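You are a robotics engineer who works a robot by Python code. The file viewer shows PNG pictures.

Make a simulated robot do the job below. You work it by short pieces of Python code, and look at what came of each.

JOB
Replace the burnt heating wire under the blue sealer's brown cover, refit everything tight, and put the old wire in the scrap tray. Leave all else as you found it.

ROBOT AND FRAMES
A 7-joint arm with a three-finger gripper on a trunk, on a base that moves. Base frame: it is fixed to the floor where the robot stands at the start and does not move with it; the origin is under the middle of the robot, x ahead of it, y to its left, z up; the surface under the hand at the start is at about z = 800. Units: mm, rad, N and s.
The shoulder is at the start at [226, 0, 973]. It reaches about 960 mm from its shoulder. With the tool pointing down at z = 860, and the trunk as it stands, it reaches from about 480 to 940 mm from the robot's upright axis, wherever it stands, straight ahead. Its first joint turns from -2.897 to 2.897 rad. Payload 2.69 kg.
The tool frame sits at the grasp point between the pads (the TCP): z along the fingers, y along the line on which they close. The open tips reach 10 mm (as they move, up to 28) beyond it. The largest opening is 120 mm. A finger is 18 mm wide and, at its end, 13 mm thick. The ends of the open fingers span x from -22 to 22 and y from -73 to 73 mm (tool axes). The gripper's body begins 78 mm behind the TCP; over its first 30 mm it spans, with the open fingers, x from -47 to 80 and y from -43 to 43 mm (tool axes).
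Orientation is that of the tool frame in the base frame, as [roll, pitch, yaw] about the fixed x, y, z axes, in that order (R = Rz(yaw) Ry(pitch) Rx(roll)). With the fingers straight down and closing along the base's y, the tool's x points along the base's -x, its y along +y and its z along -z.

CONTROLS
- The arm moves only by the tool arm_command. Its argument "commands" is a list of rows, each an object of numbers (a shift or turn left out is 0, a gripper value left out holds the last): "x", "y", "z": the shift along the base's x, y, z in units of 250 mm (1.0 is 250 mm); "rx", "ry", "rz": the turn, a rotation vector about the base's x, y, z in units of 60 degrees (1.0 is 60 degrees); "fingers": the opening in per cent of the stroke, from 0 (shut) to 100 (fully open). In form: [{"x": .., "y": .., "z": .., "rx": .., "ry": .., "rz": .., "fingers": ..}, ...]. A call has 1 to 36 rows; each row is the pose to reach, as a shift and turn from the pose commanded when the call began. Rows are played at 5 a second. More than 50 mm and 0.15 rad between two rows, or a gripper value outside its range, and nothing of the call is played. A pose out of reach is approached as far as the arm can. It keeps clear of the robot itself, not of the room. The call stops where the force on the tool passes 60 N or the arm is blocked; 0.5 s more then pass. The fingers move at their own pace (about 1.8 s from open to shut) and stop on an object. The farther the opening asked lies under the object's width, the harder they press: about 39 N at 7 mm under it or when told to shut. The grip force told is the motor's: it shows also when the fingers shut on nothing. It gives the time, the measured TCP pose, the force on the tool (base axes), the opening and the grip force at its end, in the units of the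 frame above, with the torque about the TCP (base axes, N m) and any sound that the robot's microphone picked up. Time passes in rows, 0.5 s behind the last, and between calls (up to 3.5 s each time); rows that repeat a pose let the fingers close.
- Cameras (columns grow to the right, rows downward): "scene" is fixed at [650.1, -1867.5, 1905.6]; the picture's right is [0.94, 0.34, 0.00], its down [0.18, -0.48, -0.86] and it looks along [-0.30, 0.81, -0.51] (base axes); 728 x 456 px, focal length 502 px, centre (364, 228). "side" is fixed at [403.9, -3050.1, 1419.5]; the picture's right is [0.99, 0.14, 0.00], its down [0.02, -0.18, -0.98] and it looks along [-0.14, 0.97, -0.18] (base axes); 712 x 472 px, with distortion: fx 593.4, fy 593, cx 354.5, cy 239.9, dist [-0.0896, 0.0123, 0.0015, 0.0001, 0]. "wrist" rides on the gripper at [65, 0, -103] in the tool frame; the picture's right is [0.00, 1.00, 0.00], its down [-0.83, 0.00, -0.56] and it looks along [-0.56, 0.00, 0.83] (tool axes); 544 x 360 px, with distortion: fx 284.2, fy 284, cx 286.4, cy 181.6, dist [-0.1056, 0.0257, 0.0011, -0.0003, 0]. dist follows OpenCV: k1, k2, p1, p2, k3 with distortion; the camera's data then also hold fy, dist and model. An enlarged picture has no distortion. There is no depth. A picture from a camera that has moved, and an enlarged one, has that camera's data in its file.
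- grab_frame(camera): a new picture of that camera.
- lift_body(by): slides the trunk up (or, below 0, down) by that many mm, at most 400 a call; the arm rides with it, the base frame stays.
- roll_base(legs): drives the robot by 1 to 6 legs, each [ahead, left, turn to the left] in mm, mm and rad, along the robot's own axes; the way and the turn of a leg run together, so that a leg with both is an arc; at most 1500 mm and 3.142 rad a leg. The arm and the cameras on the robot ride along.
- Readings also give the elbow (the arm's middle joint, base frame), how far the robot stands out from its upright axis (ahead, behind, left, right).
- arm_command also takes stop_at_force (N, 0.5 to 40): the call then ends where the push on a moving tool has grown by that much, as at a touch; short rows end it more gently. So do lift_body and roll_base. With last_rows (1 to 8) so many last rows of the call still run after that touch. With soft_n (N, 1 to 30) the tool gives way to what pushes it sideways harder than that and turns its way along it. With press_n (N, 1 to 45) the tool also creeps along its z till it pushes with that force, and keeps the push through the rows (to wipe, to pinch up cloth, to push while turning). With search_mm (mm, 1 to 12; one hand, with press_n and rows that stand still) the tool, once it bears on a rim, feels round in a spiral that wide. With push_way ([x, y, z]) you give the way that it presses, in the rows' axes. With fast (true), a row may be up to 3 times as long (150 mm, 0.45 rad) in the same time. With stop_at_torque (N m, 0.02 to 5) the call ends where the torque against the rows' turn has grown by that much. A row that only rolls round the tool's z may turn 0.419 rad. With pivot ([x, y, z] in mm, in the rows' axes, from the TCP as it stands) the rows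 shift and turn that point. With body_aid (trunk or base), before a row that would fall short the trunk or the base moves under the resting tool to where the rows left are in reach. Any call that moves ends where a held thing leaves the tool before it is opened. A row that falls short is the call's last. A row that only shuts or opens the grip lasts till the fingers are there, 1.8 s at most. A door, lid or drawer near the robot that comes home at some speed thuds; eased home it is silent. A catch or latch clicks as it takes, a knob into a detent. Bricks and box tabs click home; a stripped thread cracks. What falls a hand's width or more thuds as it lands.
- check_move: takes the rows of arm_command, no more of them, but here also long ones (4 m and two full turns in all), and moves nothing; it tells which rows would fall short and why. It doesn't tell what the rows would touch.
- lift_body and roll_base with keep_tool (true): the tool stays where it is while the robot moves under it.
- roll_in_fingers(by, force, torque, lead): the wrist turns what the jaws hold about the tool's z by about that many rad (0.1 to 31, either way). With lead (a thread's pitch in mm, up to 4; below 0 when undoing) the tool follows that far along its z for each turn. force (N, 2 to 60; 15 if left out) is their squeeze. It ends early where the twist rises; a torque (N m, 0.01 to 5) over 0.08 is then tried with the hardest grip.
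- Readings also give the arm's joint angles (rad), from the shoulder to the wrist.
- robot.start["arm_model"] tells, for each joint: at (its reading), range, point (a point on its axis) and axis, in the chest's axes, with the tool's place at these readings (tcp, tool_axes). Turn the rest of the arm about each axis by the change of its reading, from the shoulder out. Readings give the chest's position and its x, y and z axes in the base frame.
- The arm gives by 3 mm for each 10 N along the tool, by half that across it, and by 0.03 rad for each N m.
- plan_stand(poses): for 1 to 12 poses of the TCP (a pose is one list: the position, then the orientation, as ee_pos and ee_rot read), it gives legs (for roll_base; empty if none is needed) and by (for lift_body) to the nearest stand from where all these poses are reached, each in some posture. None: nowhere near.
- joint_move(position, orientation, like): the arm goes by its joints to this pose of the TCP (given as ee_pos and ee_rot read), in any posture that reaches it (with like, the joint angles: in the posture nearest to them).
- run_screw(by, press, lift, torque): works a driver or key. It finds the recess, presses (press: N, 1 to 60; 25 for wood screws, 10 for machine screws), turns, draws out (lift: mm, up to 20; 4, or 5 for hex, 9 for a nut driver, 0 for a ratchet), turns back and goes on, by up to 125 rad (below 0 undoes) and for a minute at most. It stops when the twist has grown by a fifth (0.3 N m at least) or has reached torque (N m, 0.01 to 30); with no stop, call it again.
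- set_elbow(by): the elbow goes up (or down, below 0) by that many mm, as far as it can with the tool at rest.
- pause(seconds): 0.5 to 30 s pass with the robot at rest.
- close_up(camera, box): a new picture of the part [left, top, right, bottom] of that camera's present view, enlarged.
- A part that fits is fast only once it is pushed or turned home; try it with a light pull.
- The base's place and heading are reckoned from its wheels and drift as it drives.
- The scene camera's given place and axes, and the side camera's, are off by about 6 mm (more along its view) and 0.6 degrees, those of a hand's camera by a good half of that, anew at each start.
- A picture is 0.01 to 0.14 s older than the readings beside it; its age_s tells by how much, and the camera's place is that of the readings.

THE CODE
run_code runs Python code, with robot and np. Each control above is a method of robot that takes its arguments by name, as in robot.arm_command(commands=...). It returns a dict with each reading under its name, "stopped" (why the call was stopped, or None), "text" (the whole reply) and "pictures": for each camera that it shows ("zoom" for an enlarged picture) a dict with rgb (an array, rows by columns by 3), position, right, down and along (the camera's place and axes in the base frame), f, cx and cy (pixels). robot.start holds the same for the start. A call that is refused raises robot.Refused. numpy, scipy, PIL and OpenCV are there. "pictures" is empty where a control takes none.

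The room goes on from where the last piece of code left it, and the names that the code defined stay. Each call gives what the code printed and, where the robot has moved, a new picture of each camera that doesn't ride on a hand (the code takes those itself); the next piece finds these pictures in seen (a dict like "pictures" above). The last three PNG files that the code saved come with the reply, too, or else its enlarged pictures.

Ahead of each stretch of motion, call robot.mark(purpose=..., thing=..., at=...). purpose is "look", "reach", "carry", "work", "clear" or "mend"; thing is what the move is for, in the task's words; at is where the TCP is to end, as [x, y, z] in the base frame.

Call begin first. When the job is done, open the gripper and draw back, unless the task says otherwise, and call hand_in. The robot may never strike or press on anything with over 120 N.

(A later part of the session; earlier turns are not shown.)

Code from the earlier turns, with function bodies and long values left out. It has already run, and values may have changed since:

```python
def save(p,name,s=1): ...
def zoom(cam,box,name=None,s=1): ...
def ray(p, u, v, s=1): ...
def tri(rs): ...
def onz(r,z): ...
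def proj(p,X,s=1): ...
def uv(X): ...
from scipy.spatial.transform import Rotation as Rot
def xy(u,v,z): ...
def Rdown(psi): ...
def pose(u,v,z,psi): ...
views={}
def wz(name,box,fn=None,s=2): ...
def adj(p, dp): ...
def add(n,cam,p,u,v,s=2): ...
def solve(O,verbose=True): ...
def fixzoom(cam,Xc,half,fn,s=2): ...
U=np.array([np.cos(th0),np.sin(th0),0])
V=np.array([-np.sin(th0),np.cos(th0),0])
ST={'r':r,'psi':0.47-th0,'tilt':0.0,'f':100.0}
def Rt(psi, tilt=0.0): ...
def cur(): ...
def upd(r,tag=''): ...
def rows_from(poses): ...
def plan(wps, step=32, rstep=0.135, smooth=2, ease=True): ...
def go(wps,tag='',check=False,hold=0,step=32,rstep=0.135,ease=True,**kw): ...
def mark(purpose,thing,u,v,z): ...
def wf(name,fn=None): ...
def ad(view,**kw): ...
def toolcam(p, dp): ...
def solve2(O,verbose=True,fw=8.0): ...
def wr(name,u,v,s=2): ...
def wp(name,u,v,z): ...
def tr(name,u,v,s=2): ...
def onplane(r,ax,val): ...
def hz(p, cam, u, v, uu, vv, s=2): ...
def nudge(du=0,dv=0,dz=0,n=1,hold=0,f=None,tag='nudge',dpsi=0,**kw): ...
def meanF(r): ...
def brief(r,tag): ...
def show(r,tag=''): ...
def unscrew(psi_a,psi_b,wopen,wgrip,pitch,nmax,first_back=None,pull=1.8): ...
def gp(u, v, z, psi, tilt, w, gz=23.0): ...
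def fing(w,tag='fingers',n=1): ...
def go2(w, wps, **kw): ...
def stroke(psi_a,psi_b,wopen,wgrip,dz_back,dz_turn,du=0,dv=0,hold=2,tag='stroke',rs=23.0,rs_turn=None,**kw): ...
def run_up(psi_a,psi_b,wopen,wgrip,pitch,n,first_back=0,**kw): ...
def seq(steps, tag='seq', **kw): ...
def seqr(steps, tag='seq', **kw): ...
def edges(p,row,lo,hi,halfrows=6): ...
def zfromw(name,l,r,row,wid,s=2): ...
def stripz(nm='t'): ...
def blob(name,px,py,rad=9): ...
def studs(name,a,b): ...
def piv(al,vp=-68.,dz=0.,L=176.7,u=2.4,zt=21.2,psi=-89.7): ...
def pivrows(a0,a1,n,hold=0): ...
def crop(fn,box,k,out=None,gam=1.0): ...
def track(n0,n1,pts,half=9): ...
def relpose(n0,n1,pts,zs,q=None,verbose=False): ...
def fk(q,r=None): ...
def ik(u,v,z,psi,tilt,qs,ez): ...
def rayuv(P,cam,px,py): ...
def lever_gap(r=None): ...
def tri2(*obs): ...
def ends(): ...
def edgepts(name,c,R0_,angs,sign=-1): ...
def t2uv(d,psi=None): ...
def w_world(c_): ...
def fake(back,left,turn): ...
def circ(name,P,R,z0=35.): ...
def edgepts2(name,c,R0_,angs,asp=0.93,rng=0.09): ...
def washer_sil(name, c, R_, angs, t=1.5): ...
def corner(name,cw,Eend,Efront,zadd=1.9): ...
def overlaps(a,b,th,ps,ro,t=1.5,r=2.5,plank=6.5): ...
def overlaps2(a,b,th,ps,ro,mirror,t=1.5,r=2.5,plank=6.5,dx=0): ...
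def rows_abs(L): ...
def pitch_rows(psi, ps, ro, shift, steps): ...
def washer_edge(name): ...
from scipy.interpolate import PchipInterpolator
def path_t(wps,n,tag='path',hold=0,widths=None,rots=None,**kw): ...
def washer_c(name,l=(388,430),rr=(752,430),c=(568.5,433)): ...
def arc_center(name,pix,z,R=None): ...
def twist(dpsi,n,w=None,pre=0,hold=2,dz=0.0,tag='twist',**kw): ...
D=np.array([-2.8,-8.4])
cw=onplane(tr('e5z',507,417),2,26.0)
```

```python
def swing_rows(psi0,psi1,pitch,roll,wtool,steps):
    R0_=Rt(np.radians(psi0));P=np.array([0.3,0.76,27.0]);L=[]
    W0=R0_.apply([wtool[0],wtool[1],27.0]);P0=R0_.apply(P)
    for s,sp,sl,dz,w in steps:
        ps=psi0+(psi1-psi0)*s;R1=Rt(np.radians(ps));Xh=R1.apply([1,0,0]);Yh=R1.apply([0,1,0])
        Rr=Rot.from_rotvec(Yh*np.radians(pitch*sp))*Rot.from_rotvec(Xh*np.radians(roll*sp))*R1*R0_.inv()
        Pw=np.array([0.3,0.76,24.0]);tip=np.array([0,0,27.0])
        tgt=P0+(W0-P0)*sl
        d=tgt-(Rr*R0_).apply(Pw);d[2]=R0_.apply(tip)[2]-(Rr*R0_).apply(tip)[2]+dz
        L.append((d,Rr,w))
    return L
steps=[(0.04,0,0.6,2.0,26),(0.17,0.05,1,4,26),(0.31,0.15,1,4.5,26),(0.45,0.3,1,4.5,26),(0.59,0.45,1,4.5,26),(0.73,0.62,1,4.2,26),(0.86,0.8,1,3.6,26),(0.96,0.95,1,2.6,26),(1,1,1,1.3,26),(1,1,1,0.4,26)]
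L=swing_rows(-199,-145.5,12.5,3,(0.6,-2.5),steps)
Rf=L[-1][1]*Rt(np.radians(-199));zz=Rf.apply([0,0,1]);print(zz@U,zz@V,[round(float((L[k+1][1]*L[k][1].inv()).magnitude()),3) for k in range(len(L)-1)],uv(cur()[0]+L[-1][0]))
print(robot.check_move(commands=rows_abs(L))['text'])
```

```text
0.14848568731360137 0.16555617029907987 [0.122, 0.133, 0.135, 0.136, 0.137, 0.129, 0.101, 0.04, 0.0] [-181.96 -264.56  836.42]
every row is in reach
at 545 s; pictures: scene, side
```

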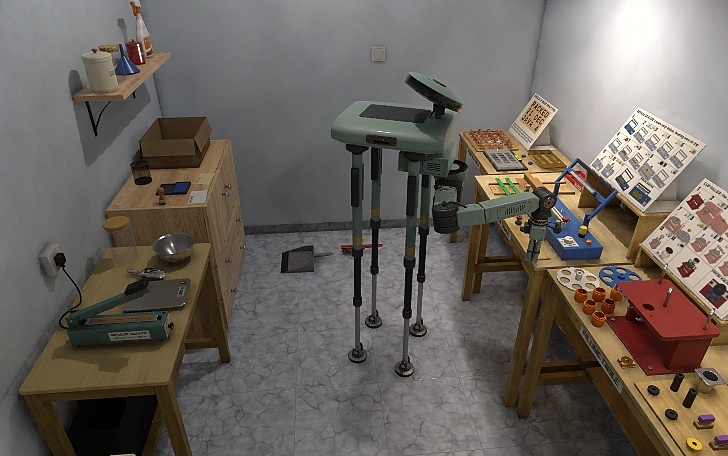

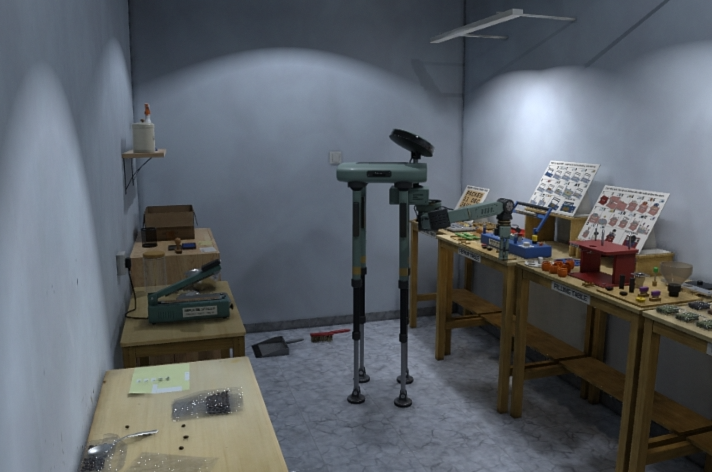

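```python
mark('reach','left washer',-182,-264.6,834.5)
ST['psi']=np.radians(-145.5)
r=upd(robot.arm_command(commands=rows_abs(L)),'pitch')
wz('e6z',[235,100,345,175],'b.png')
```

```text
pitch t 547.2 uvz [-180.9 -265.   836.5] psi -144.6 ax 0.142 0.161 F [-0.2  0.5  0.5] T [ 0.   -0.01  0.01] w 26.6 gf 0.0 elb 960.6
at 547 s; pictures: scene, side, b.png
```

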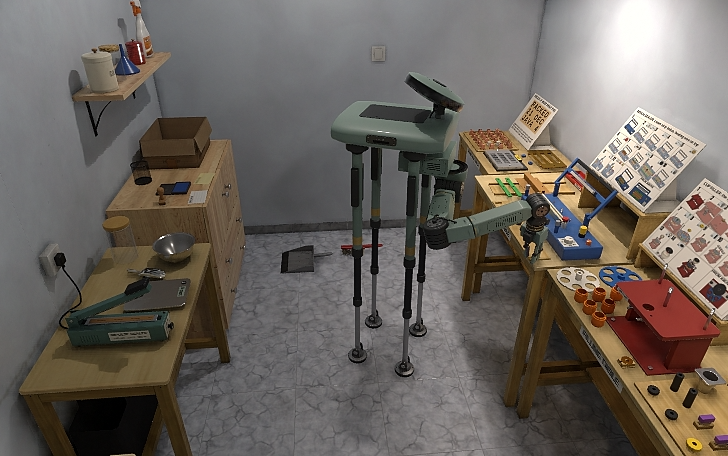

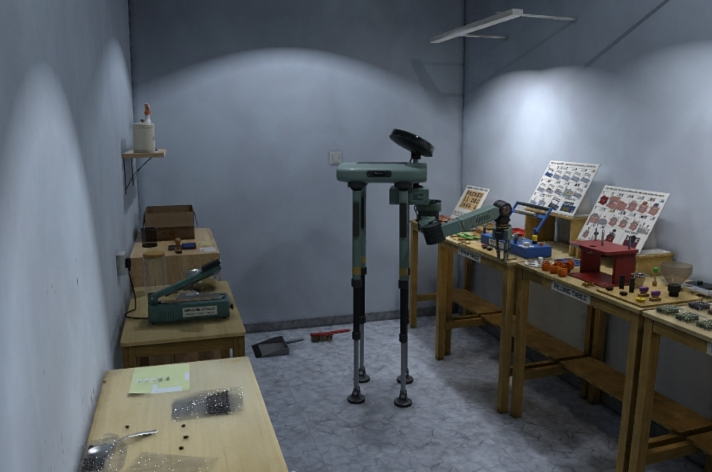

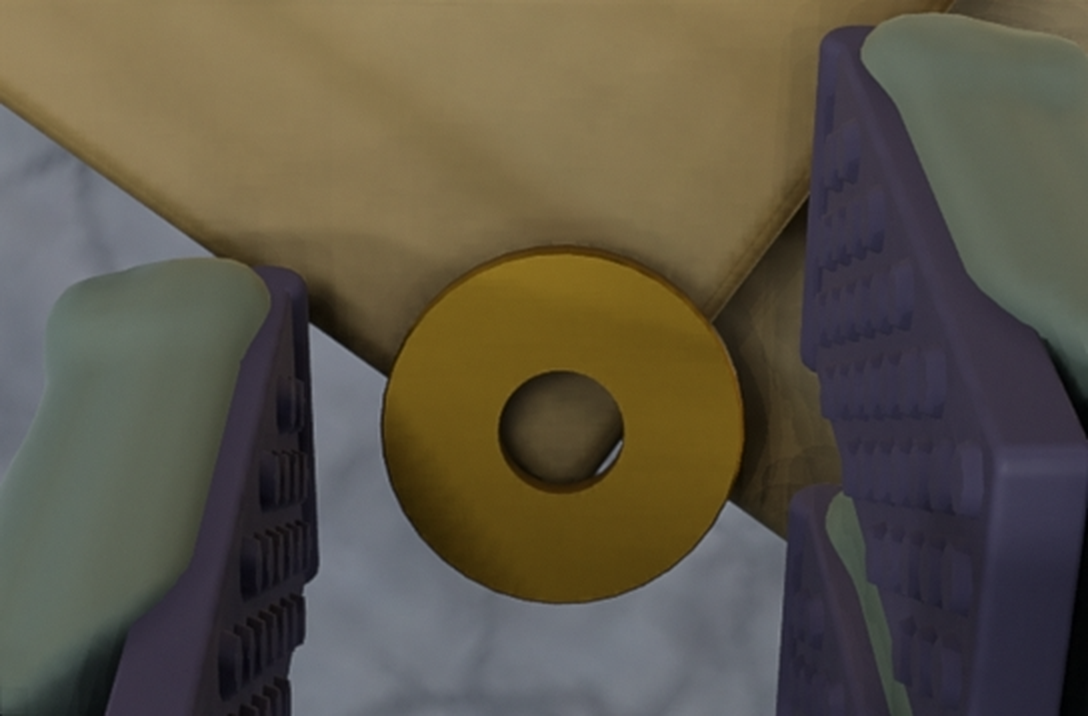

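```python
r=seq([(-0.15,-0.1,-1.2,None),(-0.3,-0.2,-2.4,None),(-0.3,-0.2,-2.4,None),(-0.3,-0.2,-2.4,None)],'down')
print(meanF(r))
wz('e7z',[235,100,345,175],'a.png');print(washer_edge('e7z'),washer_edge('e6z'))
```

```text
down t 548.1 uvz [-181.4 -265.9  833.3] psi -144.9 ax 0.143 0.158 F [-0.2 -0.3  0.1] T [-0.01  0.03 -0.01] w 26.6 gf 0.0 elb 956.2 
[-0.22 -0.34  0.12]
((280.0306396484375, 213.76287841796875), (179.85726928710938, 181.728759765625), 89.33148193359375) ((281.2030334472656, 211.08360290527344), (176.38331604003906, 178.69204711914062), 95.29427337646484)
at 548 s; pictures: scene, side, a.png
```

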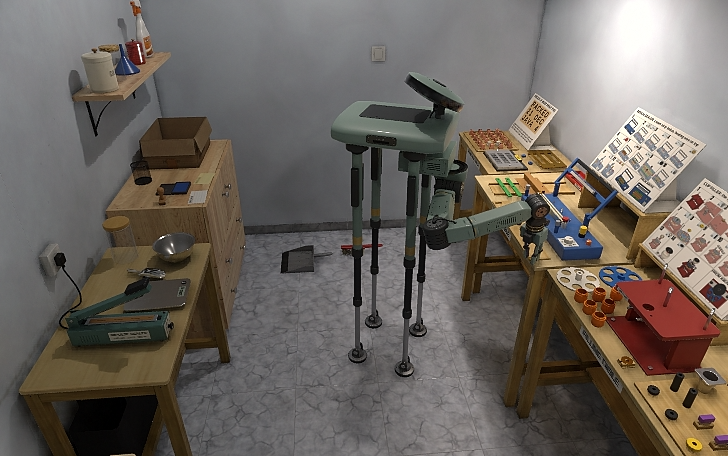

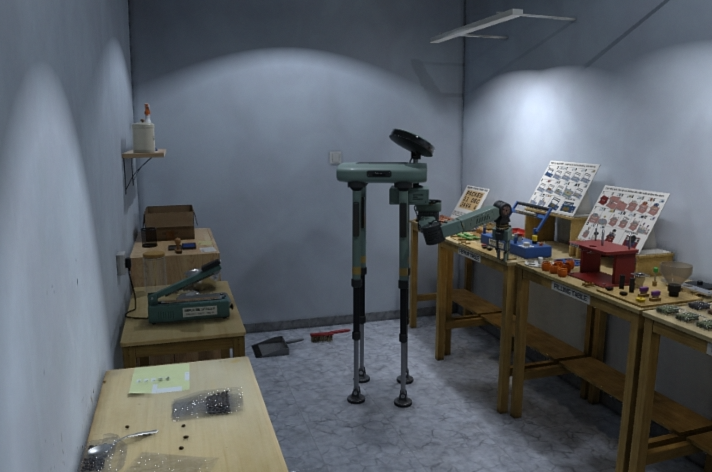

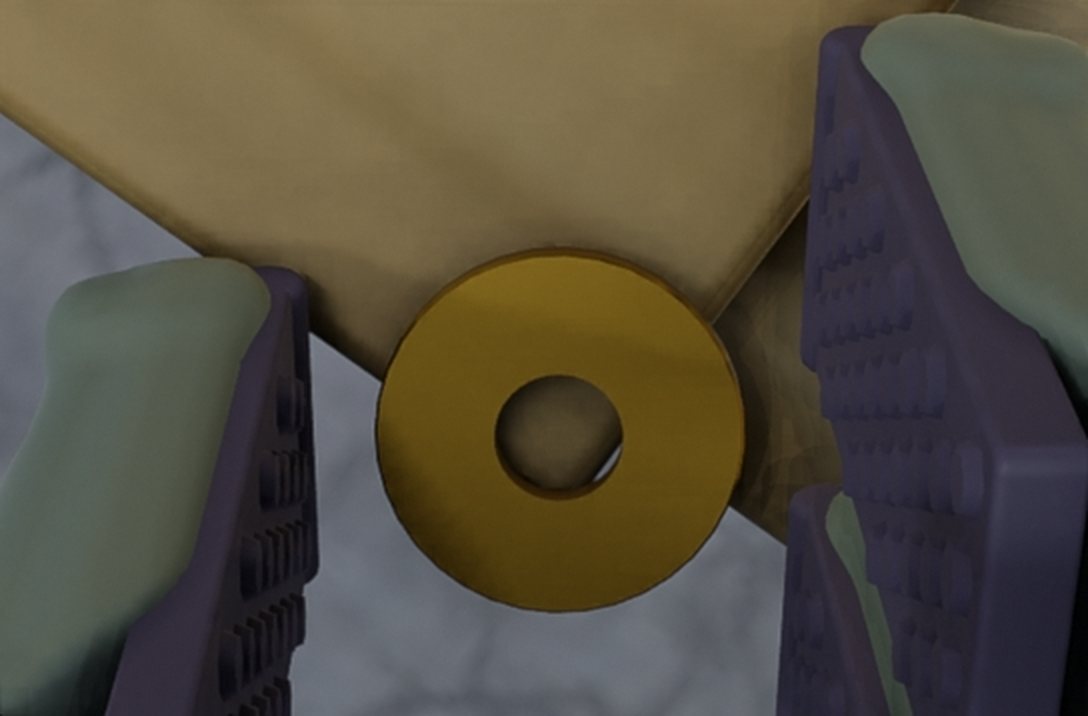

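```python
r=seq([(0,0,0,22.5),(0,0,0,22.5),(0,0,0,16.0),(0,0,0,16.0),(0,0,0,16.0),(0,0,0,16.0)],'close')
print(meanF(r))
wz('e8z',[235,100,345,175],'a.png')
```

```text
close t 549.7 uvz [-181.2 -264.9  833.8] psi -144.9 ax 0.146 0.159 F [-0.1 -0.3  1.1] T [-0.04  0.01  0.01] w 18.4 gf 10.1 elb 956.9 
[-0.06 -0.31  1.1 ]
at 550 s; pictures: scene, side, a.png
```

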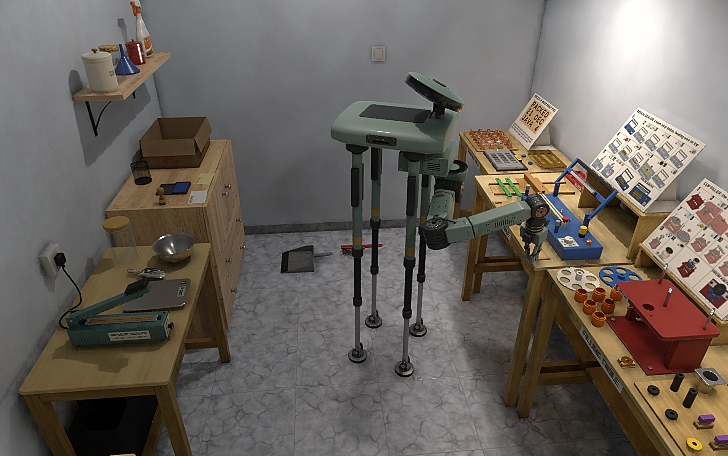

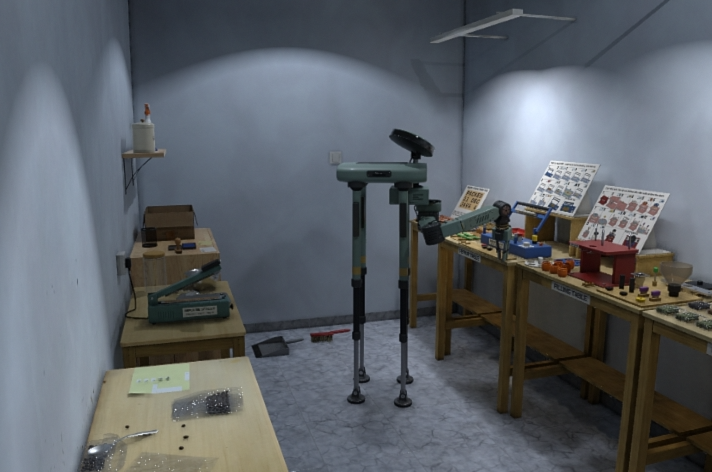

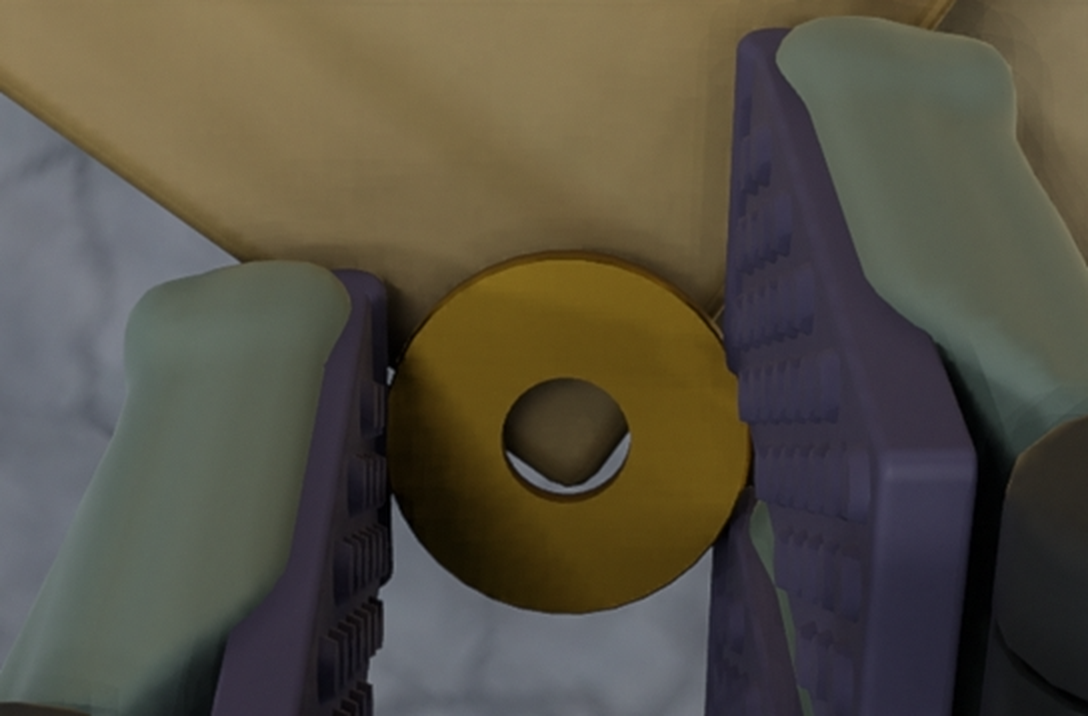

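```python
def path_r(wps,n,tag='path',hold=0,check=False,**kw):
    # wps: (u,v,z,dpsi_deg): shift plus a turn about the vertical, keeping the lean
    p0=np.r_[np.array(uv(cur()[0]),float),0.]
    P=np.array([p0]+[list(w) for w in wps],float)
    seg=np.maximum(np.linalg.norm(np.diff(P[:,:3],axis=0),axis=1),np.abs(np.diff(P[:,3]))*4.5)
    s=np.r_[0,np.cumsum(seg)];s/=s[-1];f=PchipInterpolator(s,P)
    t=np.arange(1,n+1)/n;t=0.45*t+0.55*(1-np.cos(np.pi*t))/2
    Q=f(t)-p0;Dq=np.diff(np.vstack([np.zeros(4),Q]),axis=0)
    print('max step',np.linalg.norm(Dq[:,:3],axis=1).max(),np.abs(Dq[:,3]).max())
    steps=[(q[0],q[1],q[2],0,0,np.radians(q[3]),None) for q in Q];steps+=[steps[-1]]*hold
    if check: return steps
    ST['psi']+=np.radians(Q[-1,3])
    return seqr(steps,tag,**kw)
mark('carry','left washer',5.8,118.4,933)
r=seq([(0.8,0.6,2,None),(3,2,6,None),(9,6,13,None),(17,12,24,None)],'lift')
wz('e9z',[235,100,345,175],'c.png');e=washer_edge('e9z');print(e)
if 17.5<r['gripper_width']<19.5 and r['gripper_force']>6:
    r=path_r([(-145,-220,895,6),(-105,-130,940,28),(-50,-5,955,60),(-6,92,952,85),(5,116.5,944,90),(5.8,118.4,933,90)],19,'carry')
    wz('f1',[235,100,345,175],'a.png')
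    crop('a.png',(480,340,680,520),5,'b.png',0.7)
```

```text
lift t 550.9 uvz [-163.5 -254.   858.3] psi -144.9 ax 0.144 0.158 F [0.3 0.4 0.4] T [-0.   -0.03  0.  ] w 18.4 gf 10.6 elb 976.2 
((289.28851318359375, 213.99647521972656), (157.9615936279297, 186.05044555664062), 153.4989471435547)
max step 30.345434044321095 7.0891919197078295
carry t 555.1 uvz [  4.7 119.6 932.8] psi -55.1 ax -0.166 0.146 F [0.5 0.4 0.1] T [ 0.    0.03 -0.02] w 18.4 gf 10.2 elb 1068.0
at 555 s; pictures: scene, side, c.png, a.png, b.png
```

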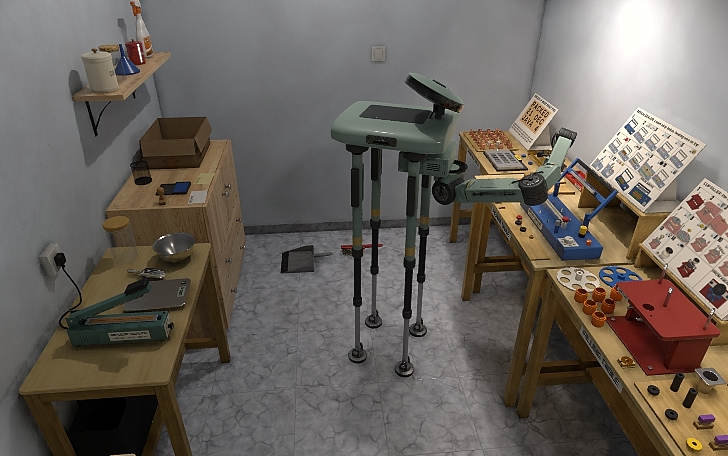

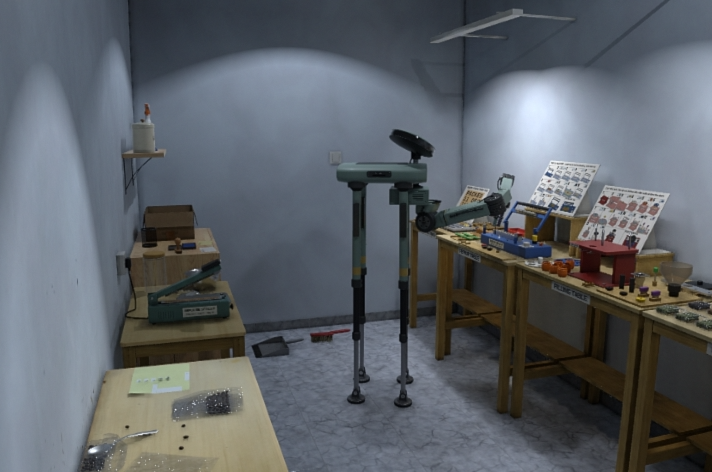

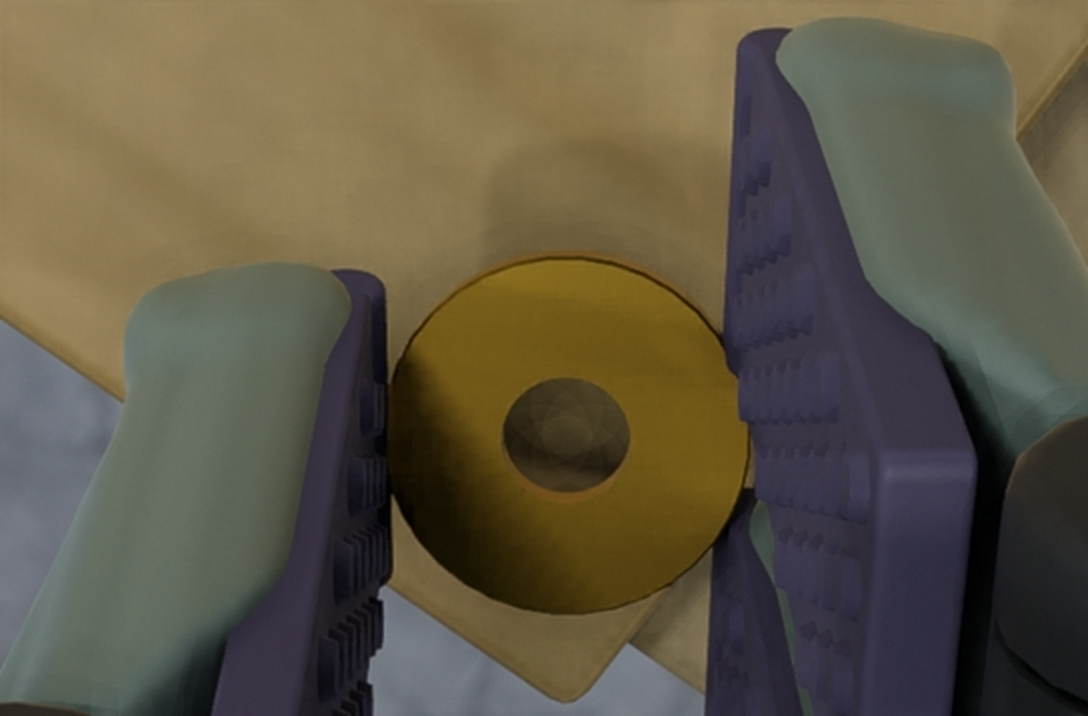

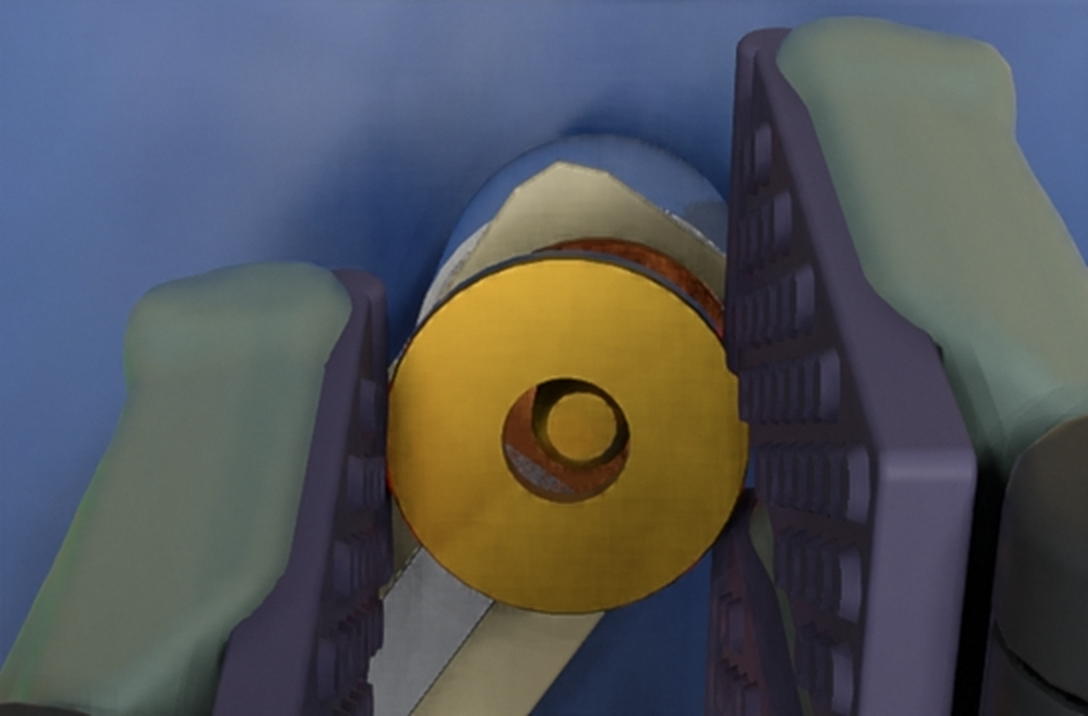

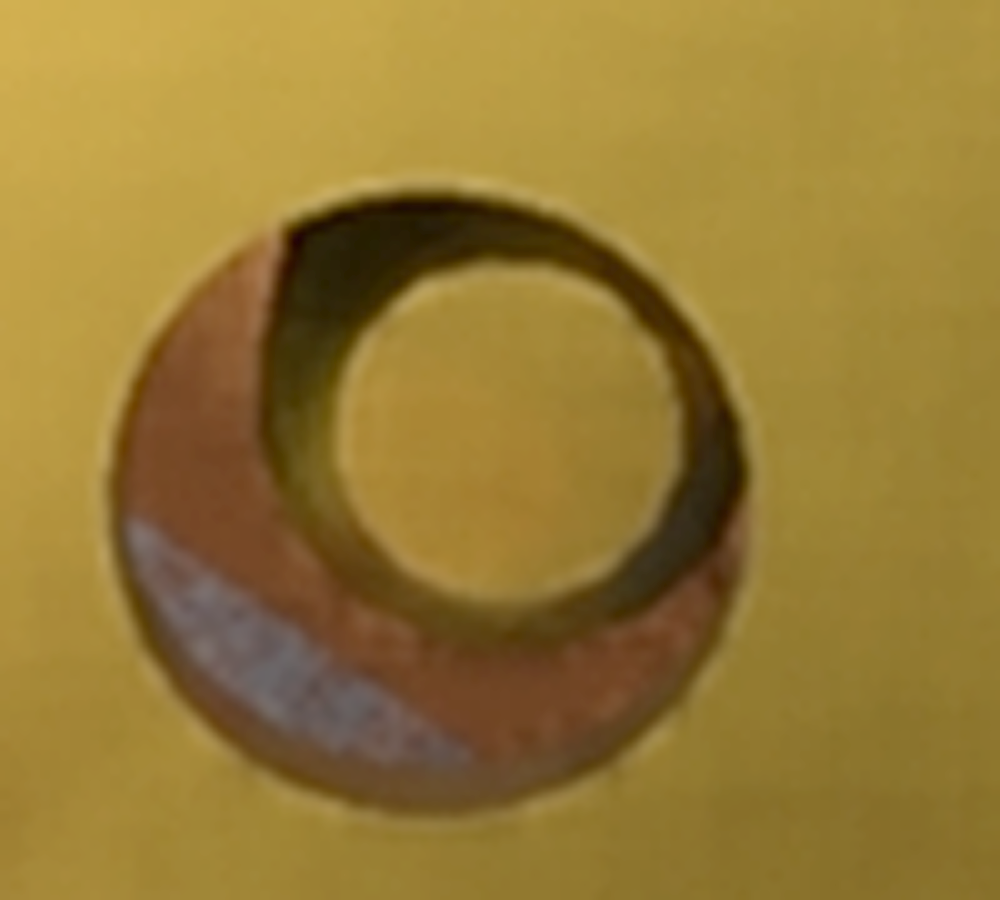

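```python
d=np.array(wp('f1',581.6,426.5,899.6))-np.array(wp('f1',566,439.5,910.0));print(d)
r=seq([(d[0]*0.6,d[1]*0.6,-2.5,None),(d[0],d[1],-5,None),(d[0],d[1],-6.5,None)],'align')
wz('f2',[235,100,345,175],'a.png')
crop('a.png',(480,340,680,520),5,'b.png',0.7)
```

```text
[  1.52  -1.22 -10.4 ]
align t 556.0 uvz [  6.7 117.3 925.1] psi -55.1 ax -0.164 0.147 F [-0.7  0.1  0.9] T [-0.01 -0.03  0.01] w 18.4 gf 10.1 elb 1060.7
at 556 s; pictures: scene, side, a.png, b.png
```

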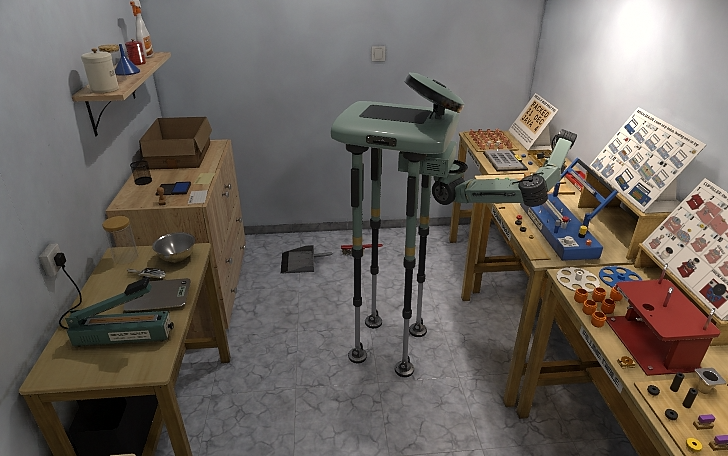

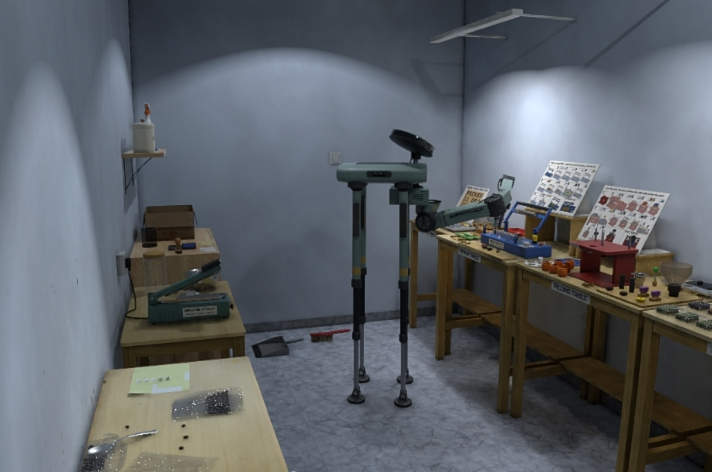

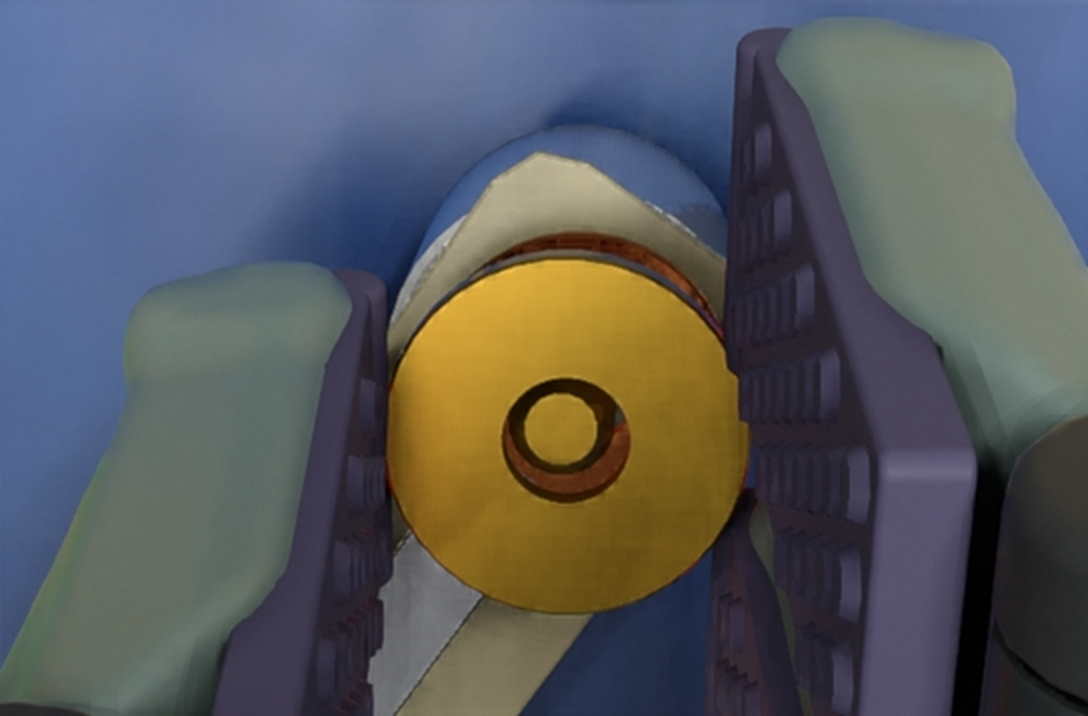

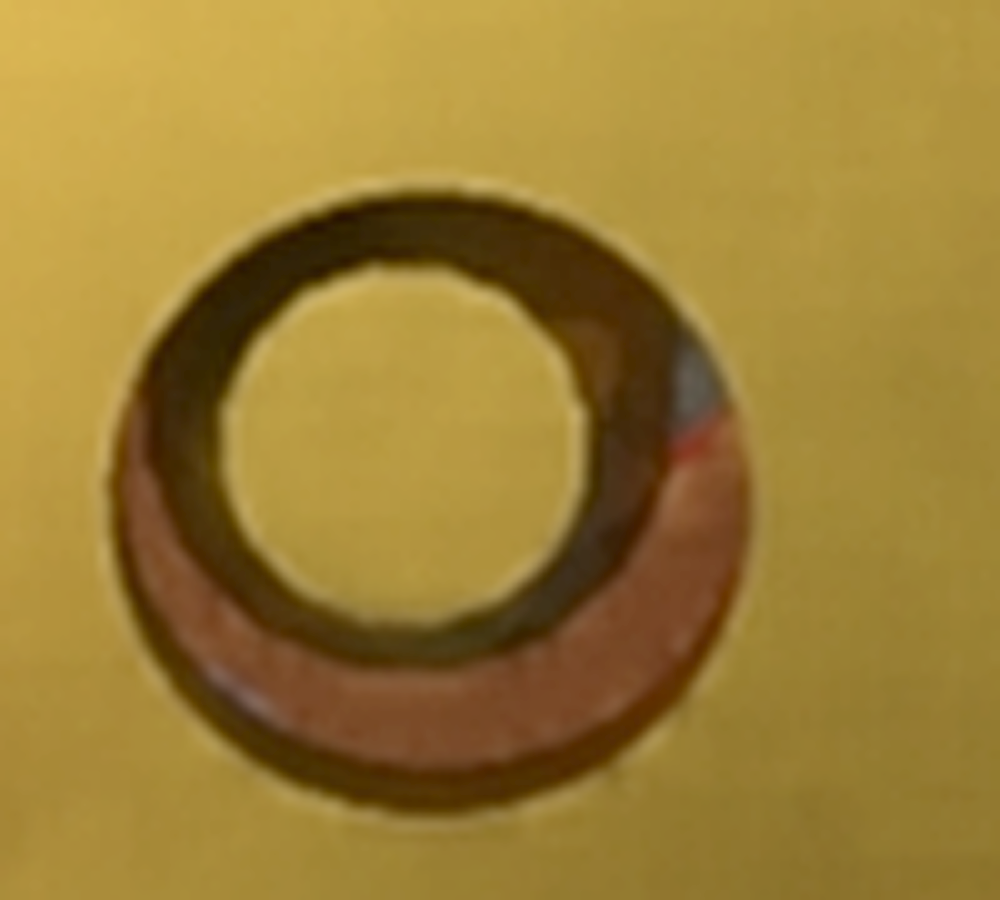

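```python
mark('carry','left washer',6.5,117.1,917)
r=seq([(-0.1,-0.25,-1.5,None),(-0.1,-0.25,-3,None),(-0.1,-0.25,-4.5,None),(-0.1,-0.25,-6.5,None),(-0.1,-0.25,-8.5,None)],'on',stop_at_force=4)
wz('f3',[235,100,345,175],'a.png')
```

```text
on t 557.4 uvz [  7.  116.3 917.5] psi -55.1 ax -0.164 0.147 F [0.8 0.5 0.4] T [-0.02 -0.    0.01] w 18.4 gf 9.9 elb 1058.2
at 557 s; pictures: scene, side, a.png
```

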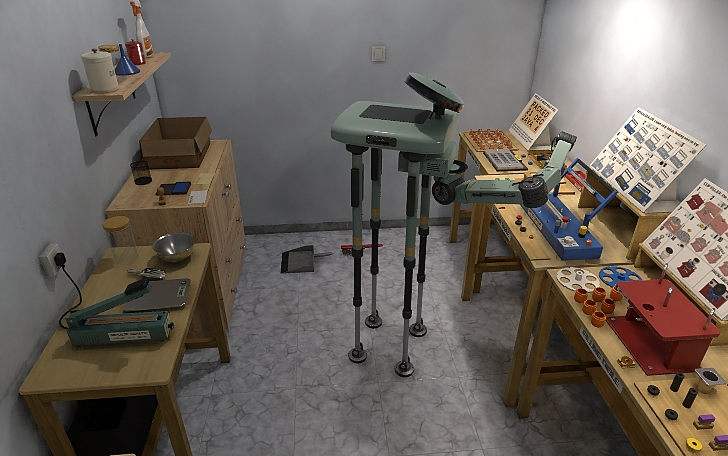

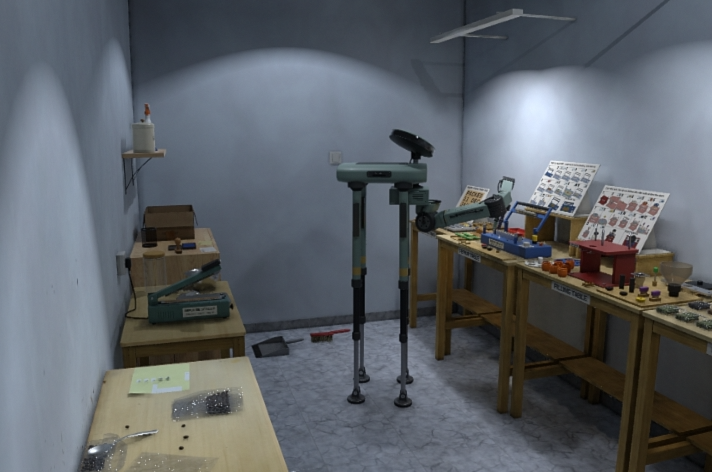

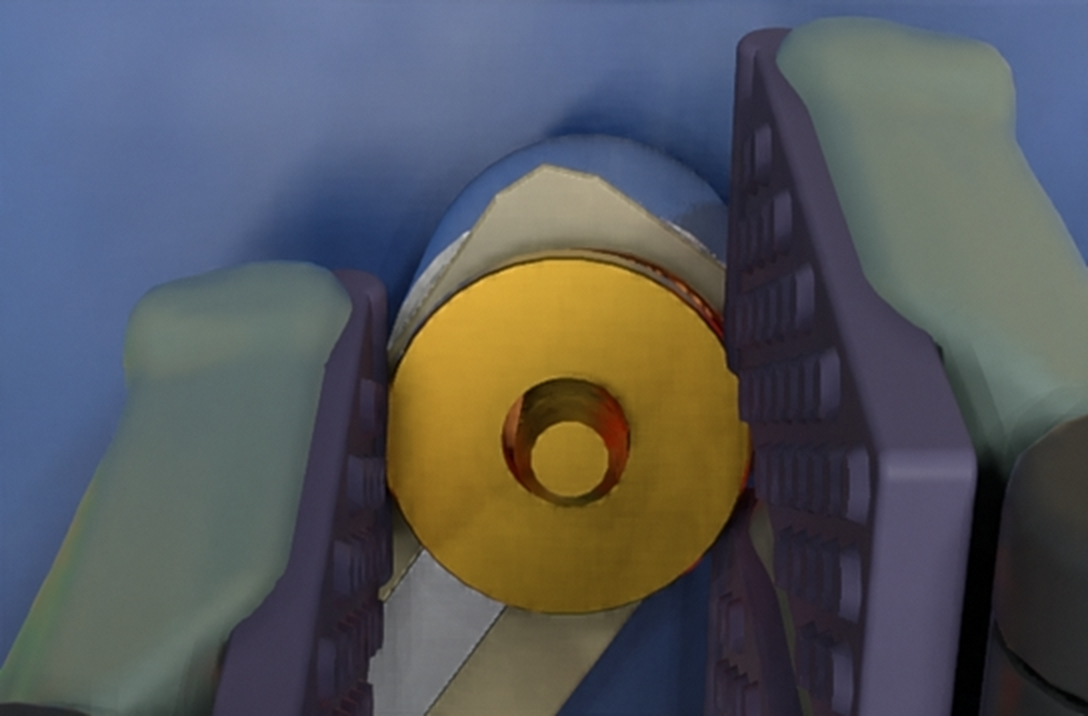

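```python
mark('clear','left washer',7,116.3,941)
r=seq([(0,0,0,25),(0,0,1.5,25),(0,0,10,27),(0,0,24,29)],'rel')
wz('f4',[200,75,380,195],'c.png')
ST['tilt']=np.radians(-12.6)
mark('reach','left red nut',-114,41.5,866)
wps=[(-30,95,950,-56,-7,31),(-80,63,935,-58,-2,32),(-111,44,895,-60,0,32),(-114,41.5,866,-60,0,32)]
go(wps,check=True,rstep=0.12)
r=go(wps,'to nut L',rstep=0.12)
wz('m1',[200,75,380,195],'a.png')
fixzoom('side',xy(2.7,123.6,900),16,'b.png')
```

```text
rel t 559.0 uvz [  6.9 117.7 940.1] psi -54.9 ax -0.164 0.147 F [ 0.4 -0.4 -0.2] T [-0.01 -0.    0.01] w 29.0 gf 0.0 elb 1068.1 
8 every row is in reach
to nut L t 561.0 uvz [-116.4   41.5  866.1] psi -59.8 ax 0.001 0.004 F [ 0.  -0.4  0.2] T [-0.01  0.04 -0.01] w 30.9 gf 0.1 elb 1049.6
at 561 s; pictures: scene, side, c.png, a.png, b.png
```

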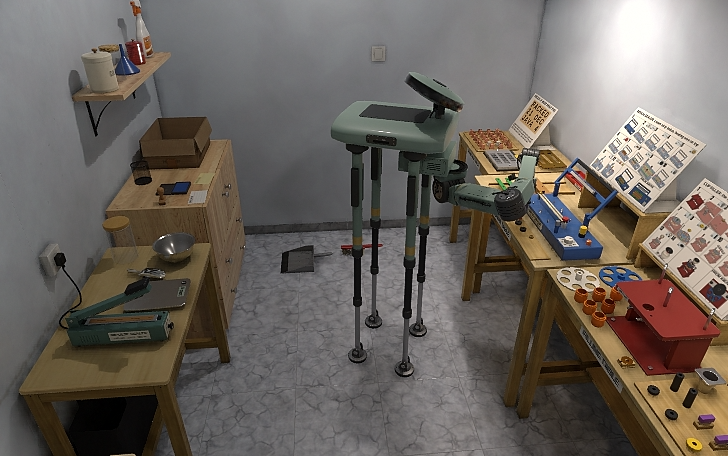

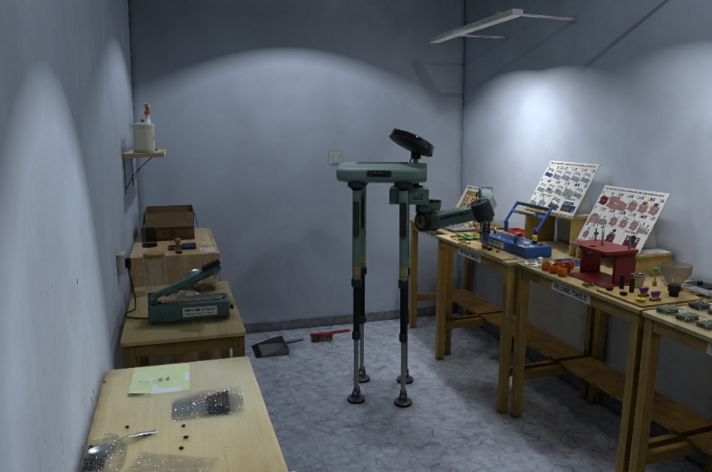

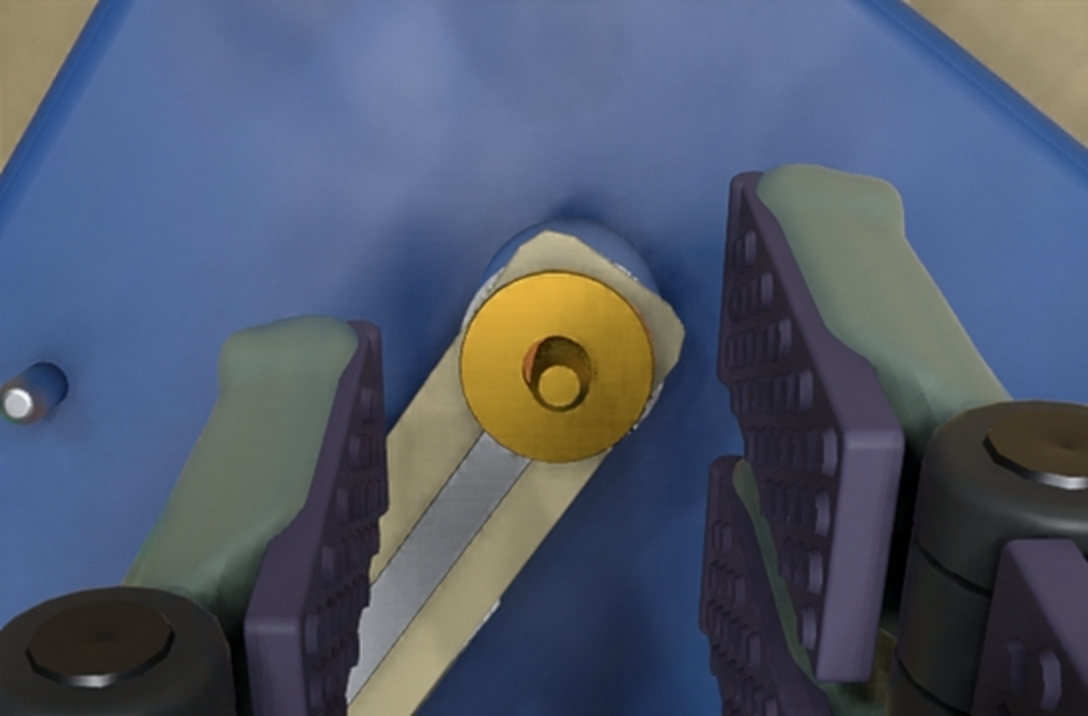

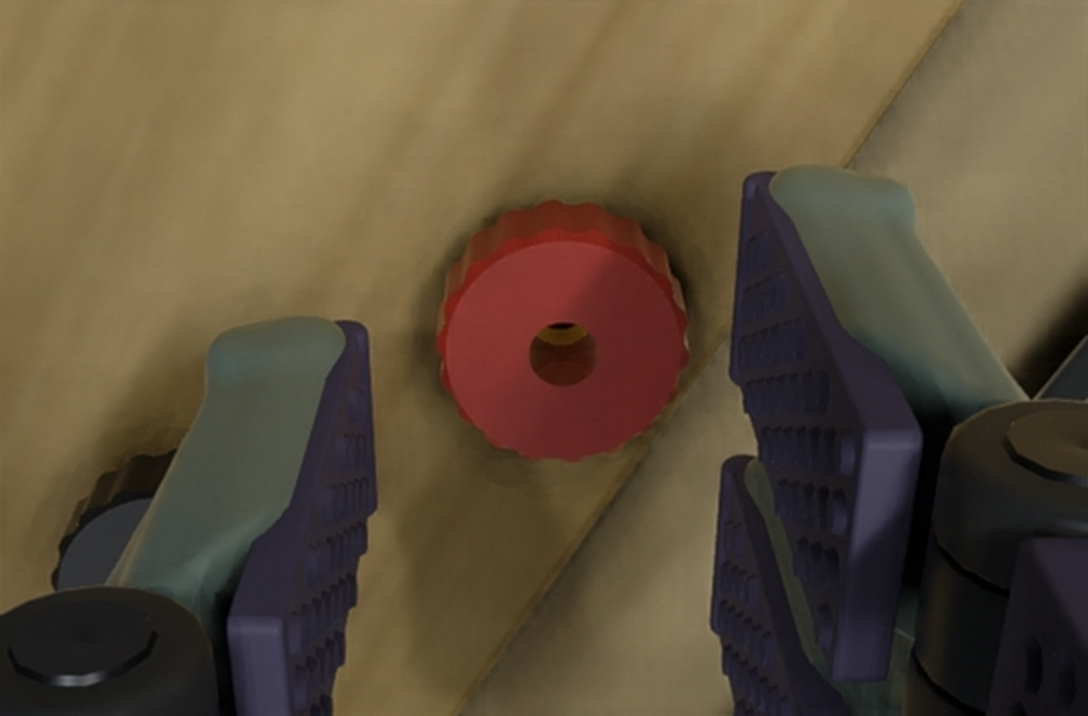

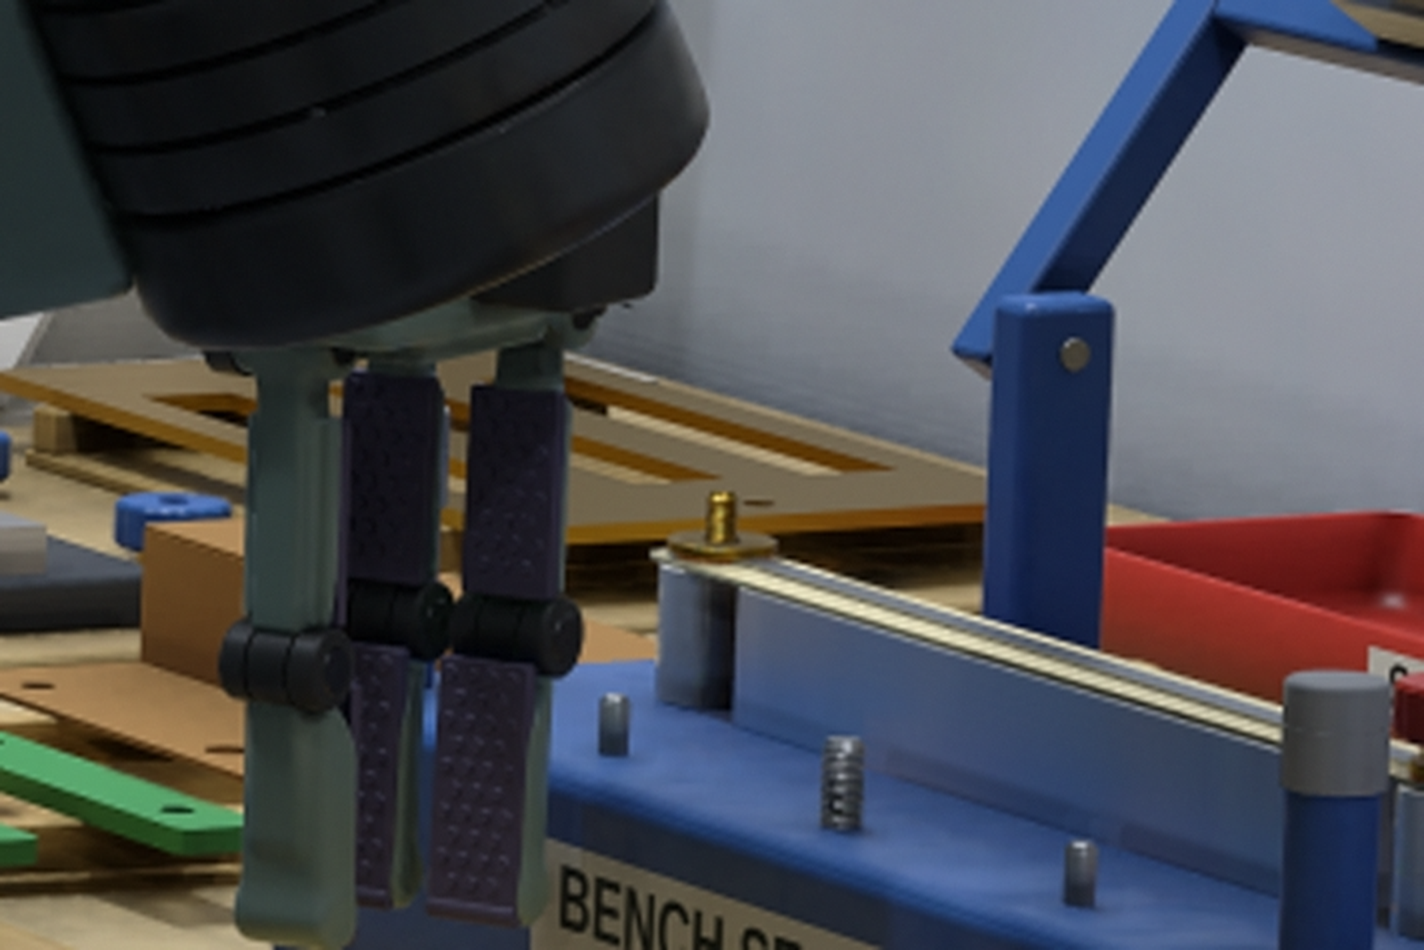

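```python
p=onplane(tr('m1',563,353),2,44.8);d=t2uv(p-np.array([-0.2,0.1,0]));print(p,d)
mark('reach','left red nut',-115+d[0],41.5+d[1],841.5)
r=seq([(d[0]*0.6,d[1]*0.6,-9,None),(d[0],d[1],-19,None),(d[0],d[1],-24.6,None),(d[0],d[1],-24.6,None),(d[0],d[1],-24.6,20),(d[0],d[1],-24.6,20),(d[0],d[1],-24.6,20)],'grip nut')
wz('m2',[200,75,380,195],'c.png')
if 22.5<r['gripper_width']<25.5 and r['gripper_force']>10:
    mark('carry','left red nut',3,121,931)
    r=go([(-112,44,882,-59,0,None),(-85,62,945,-52,0,None),(-35,97,973,-42,0,None),(3,121,972,-35,0,None)],'carry nutL')
    wz('m3',[200,45,380,165],'a.png')
    fixzoom('side',xy(2.7,123.6,915),16,'b.png')
```

```text
[-1.1   1.52 44.8 ] [  1.71   0.1  -44.8 ]
grip nut t 562.9 uvz [-113.3   42.   842.3] psi -59.7 ax -0.000 0.006 F [ 0.1 -0.2 -0. ] T [0.01 0.   0.02] w 23.8 gf 14.9 elb 1042.2 
carry nutL t 565.1 uvz [  4.3 122.  973.2] psi -35.5 ax -0.001 -0.009 F [-0.4  0.4  0.4] T [-0.    0.01  0.  ] w 23.8 gf 15.0 elb 1099.5
at 565 s; pictures: scene, side, c.png, a.png, b.png
```

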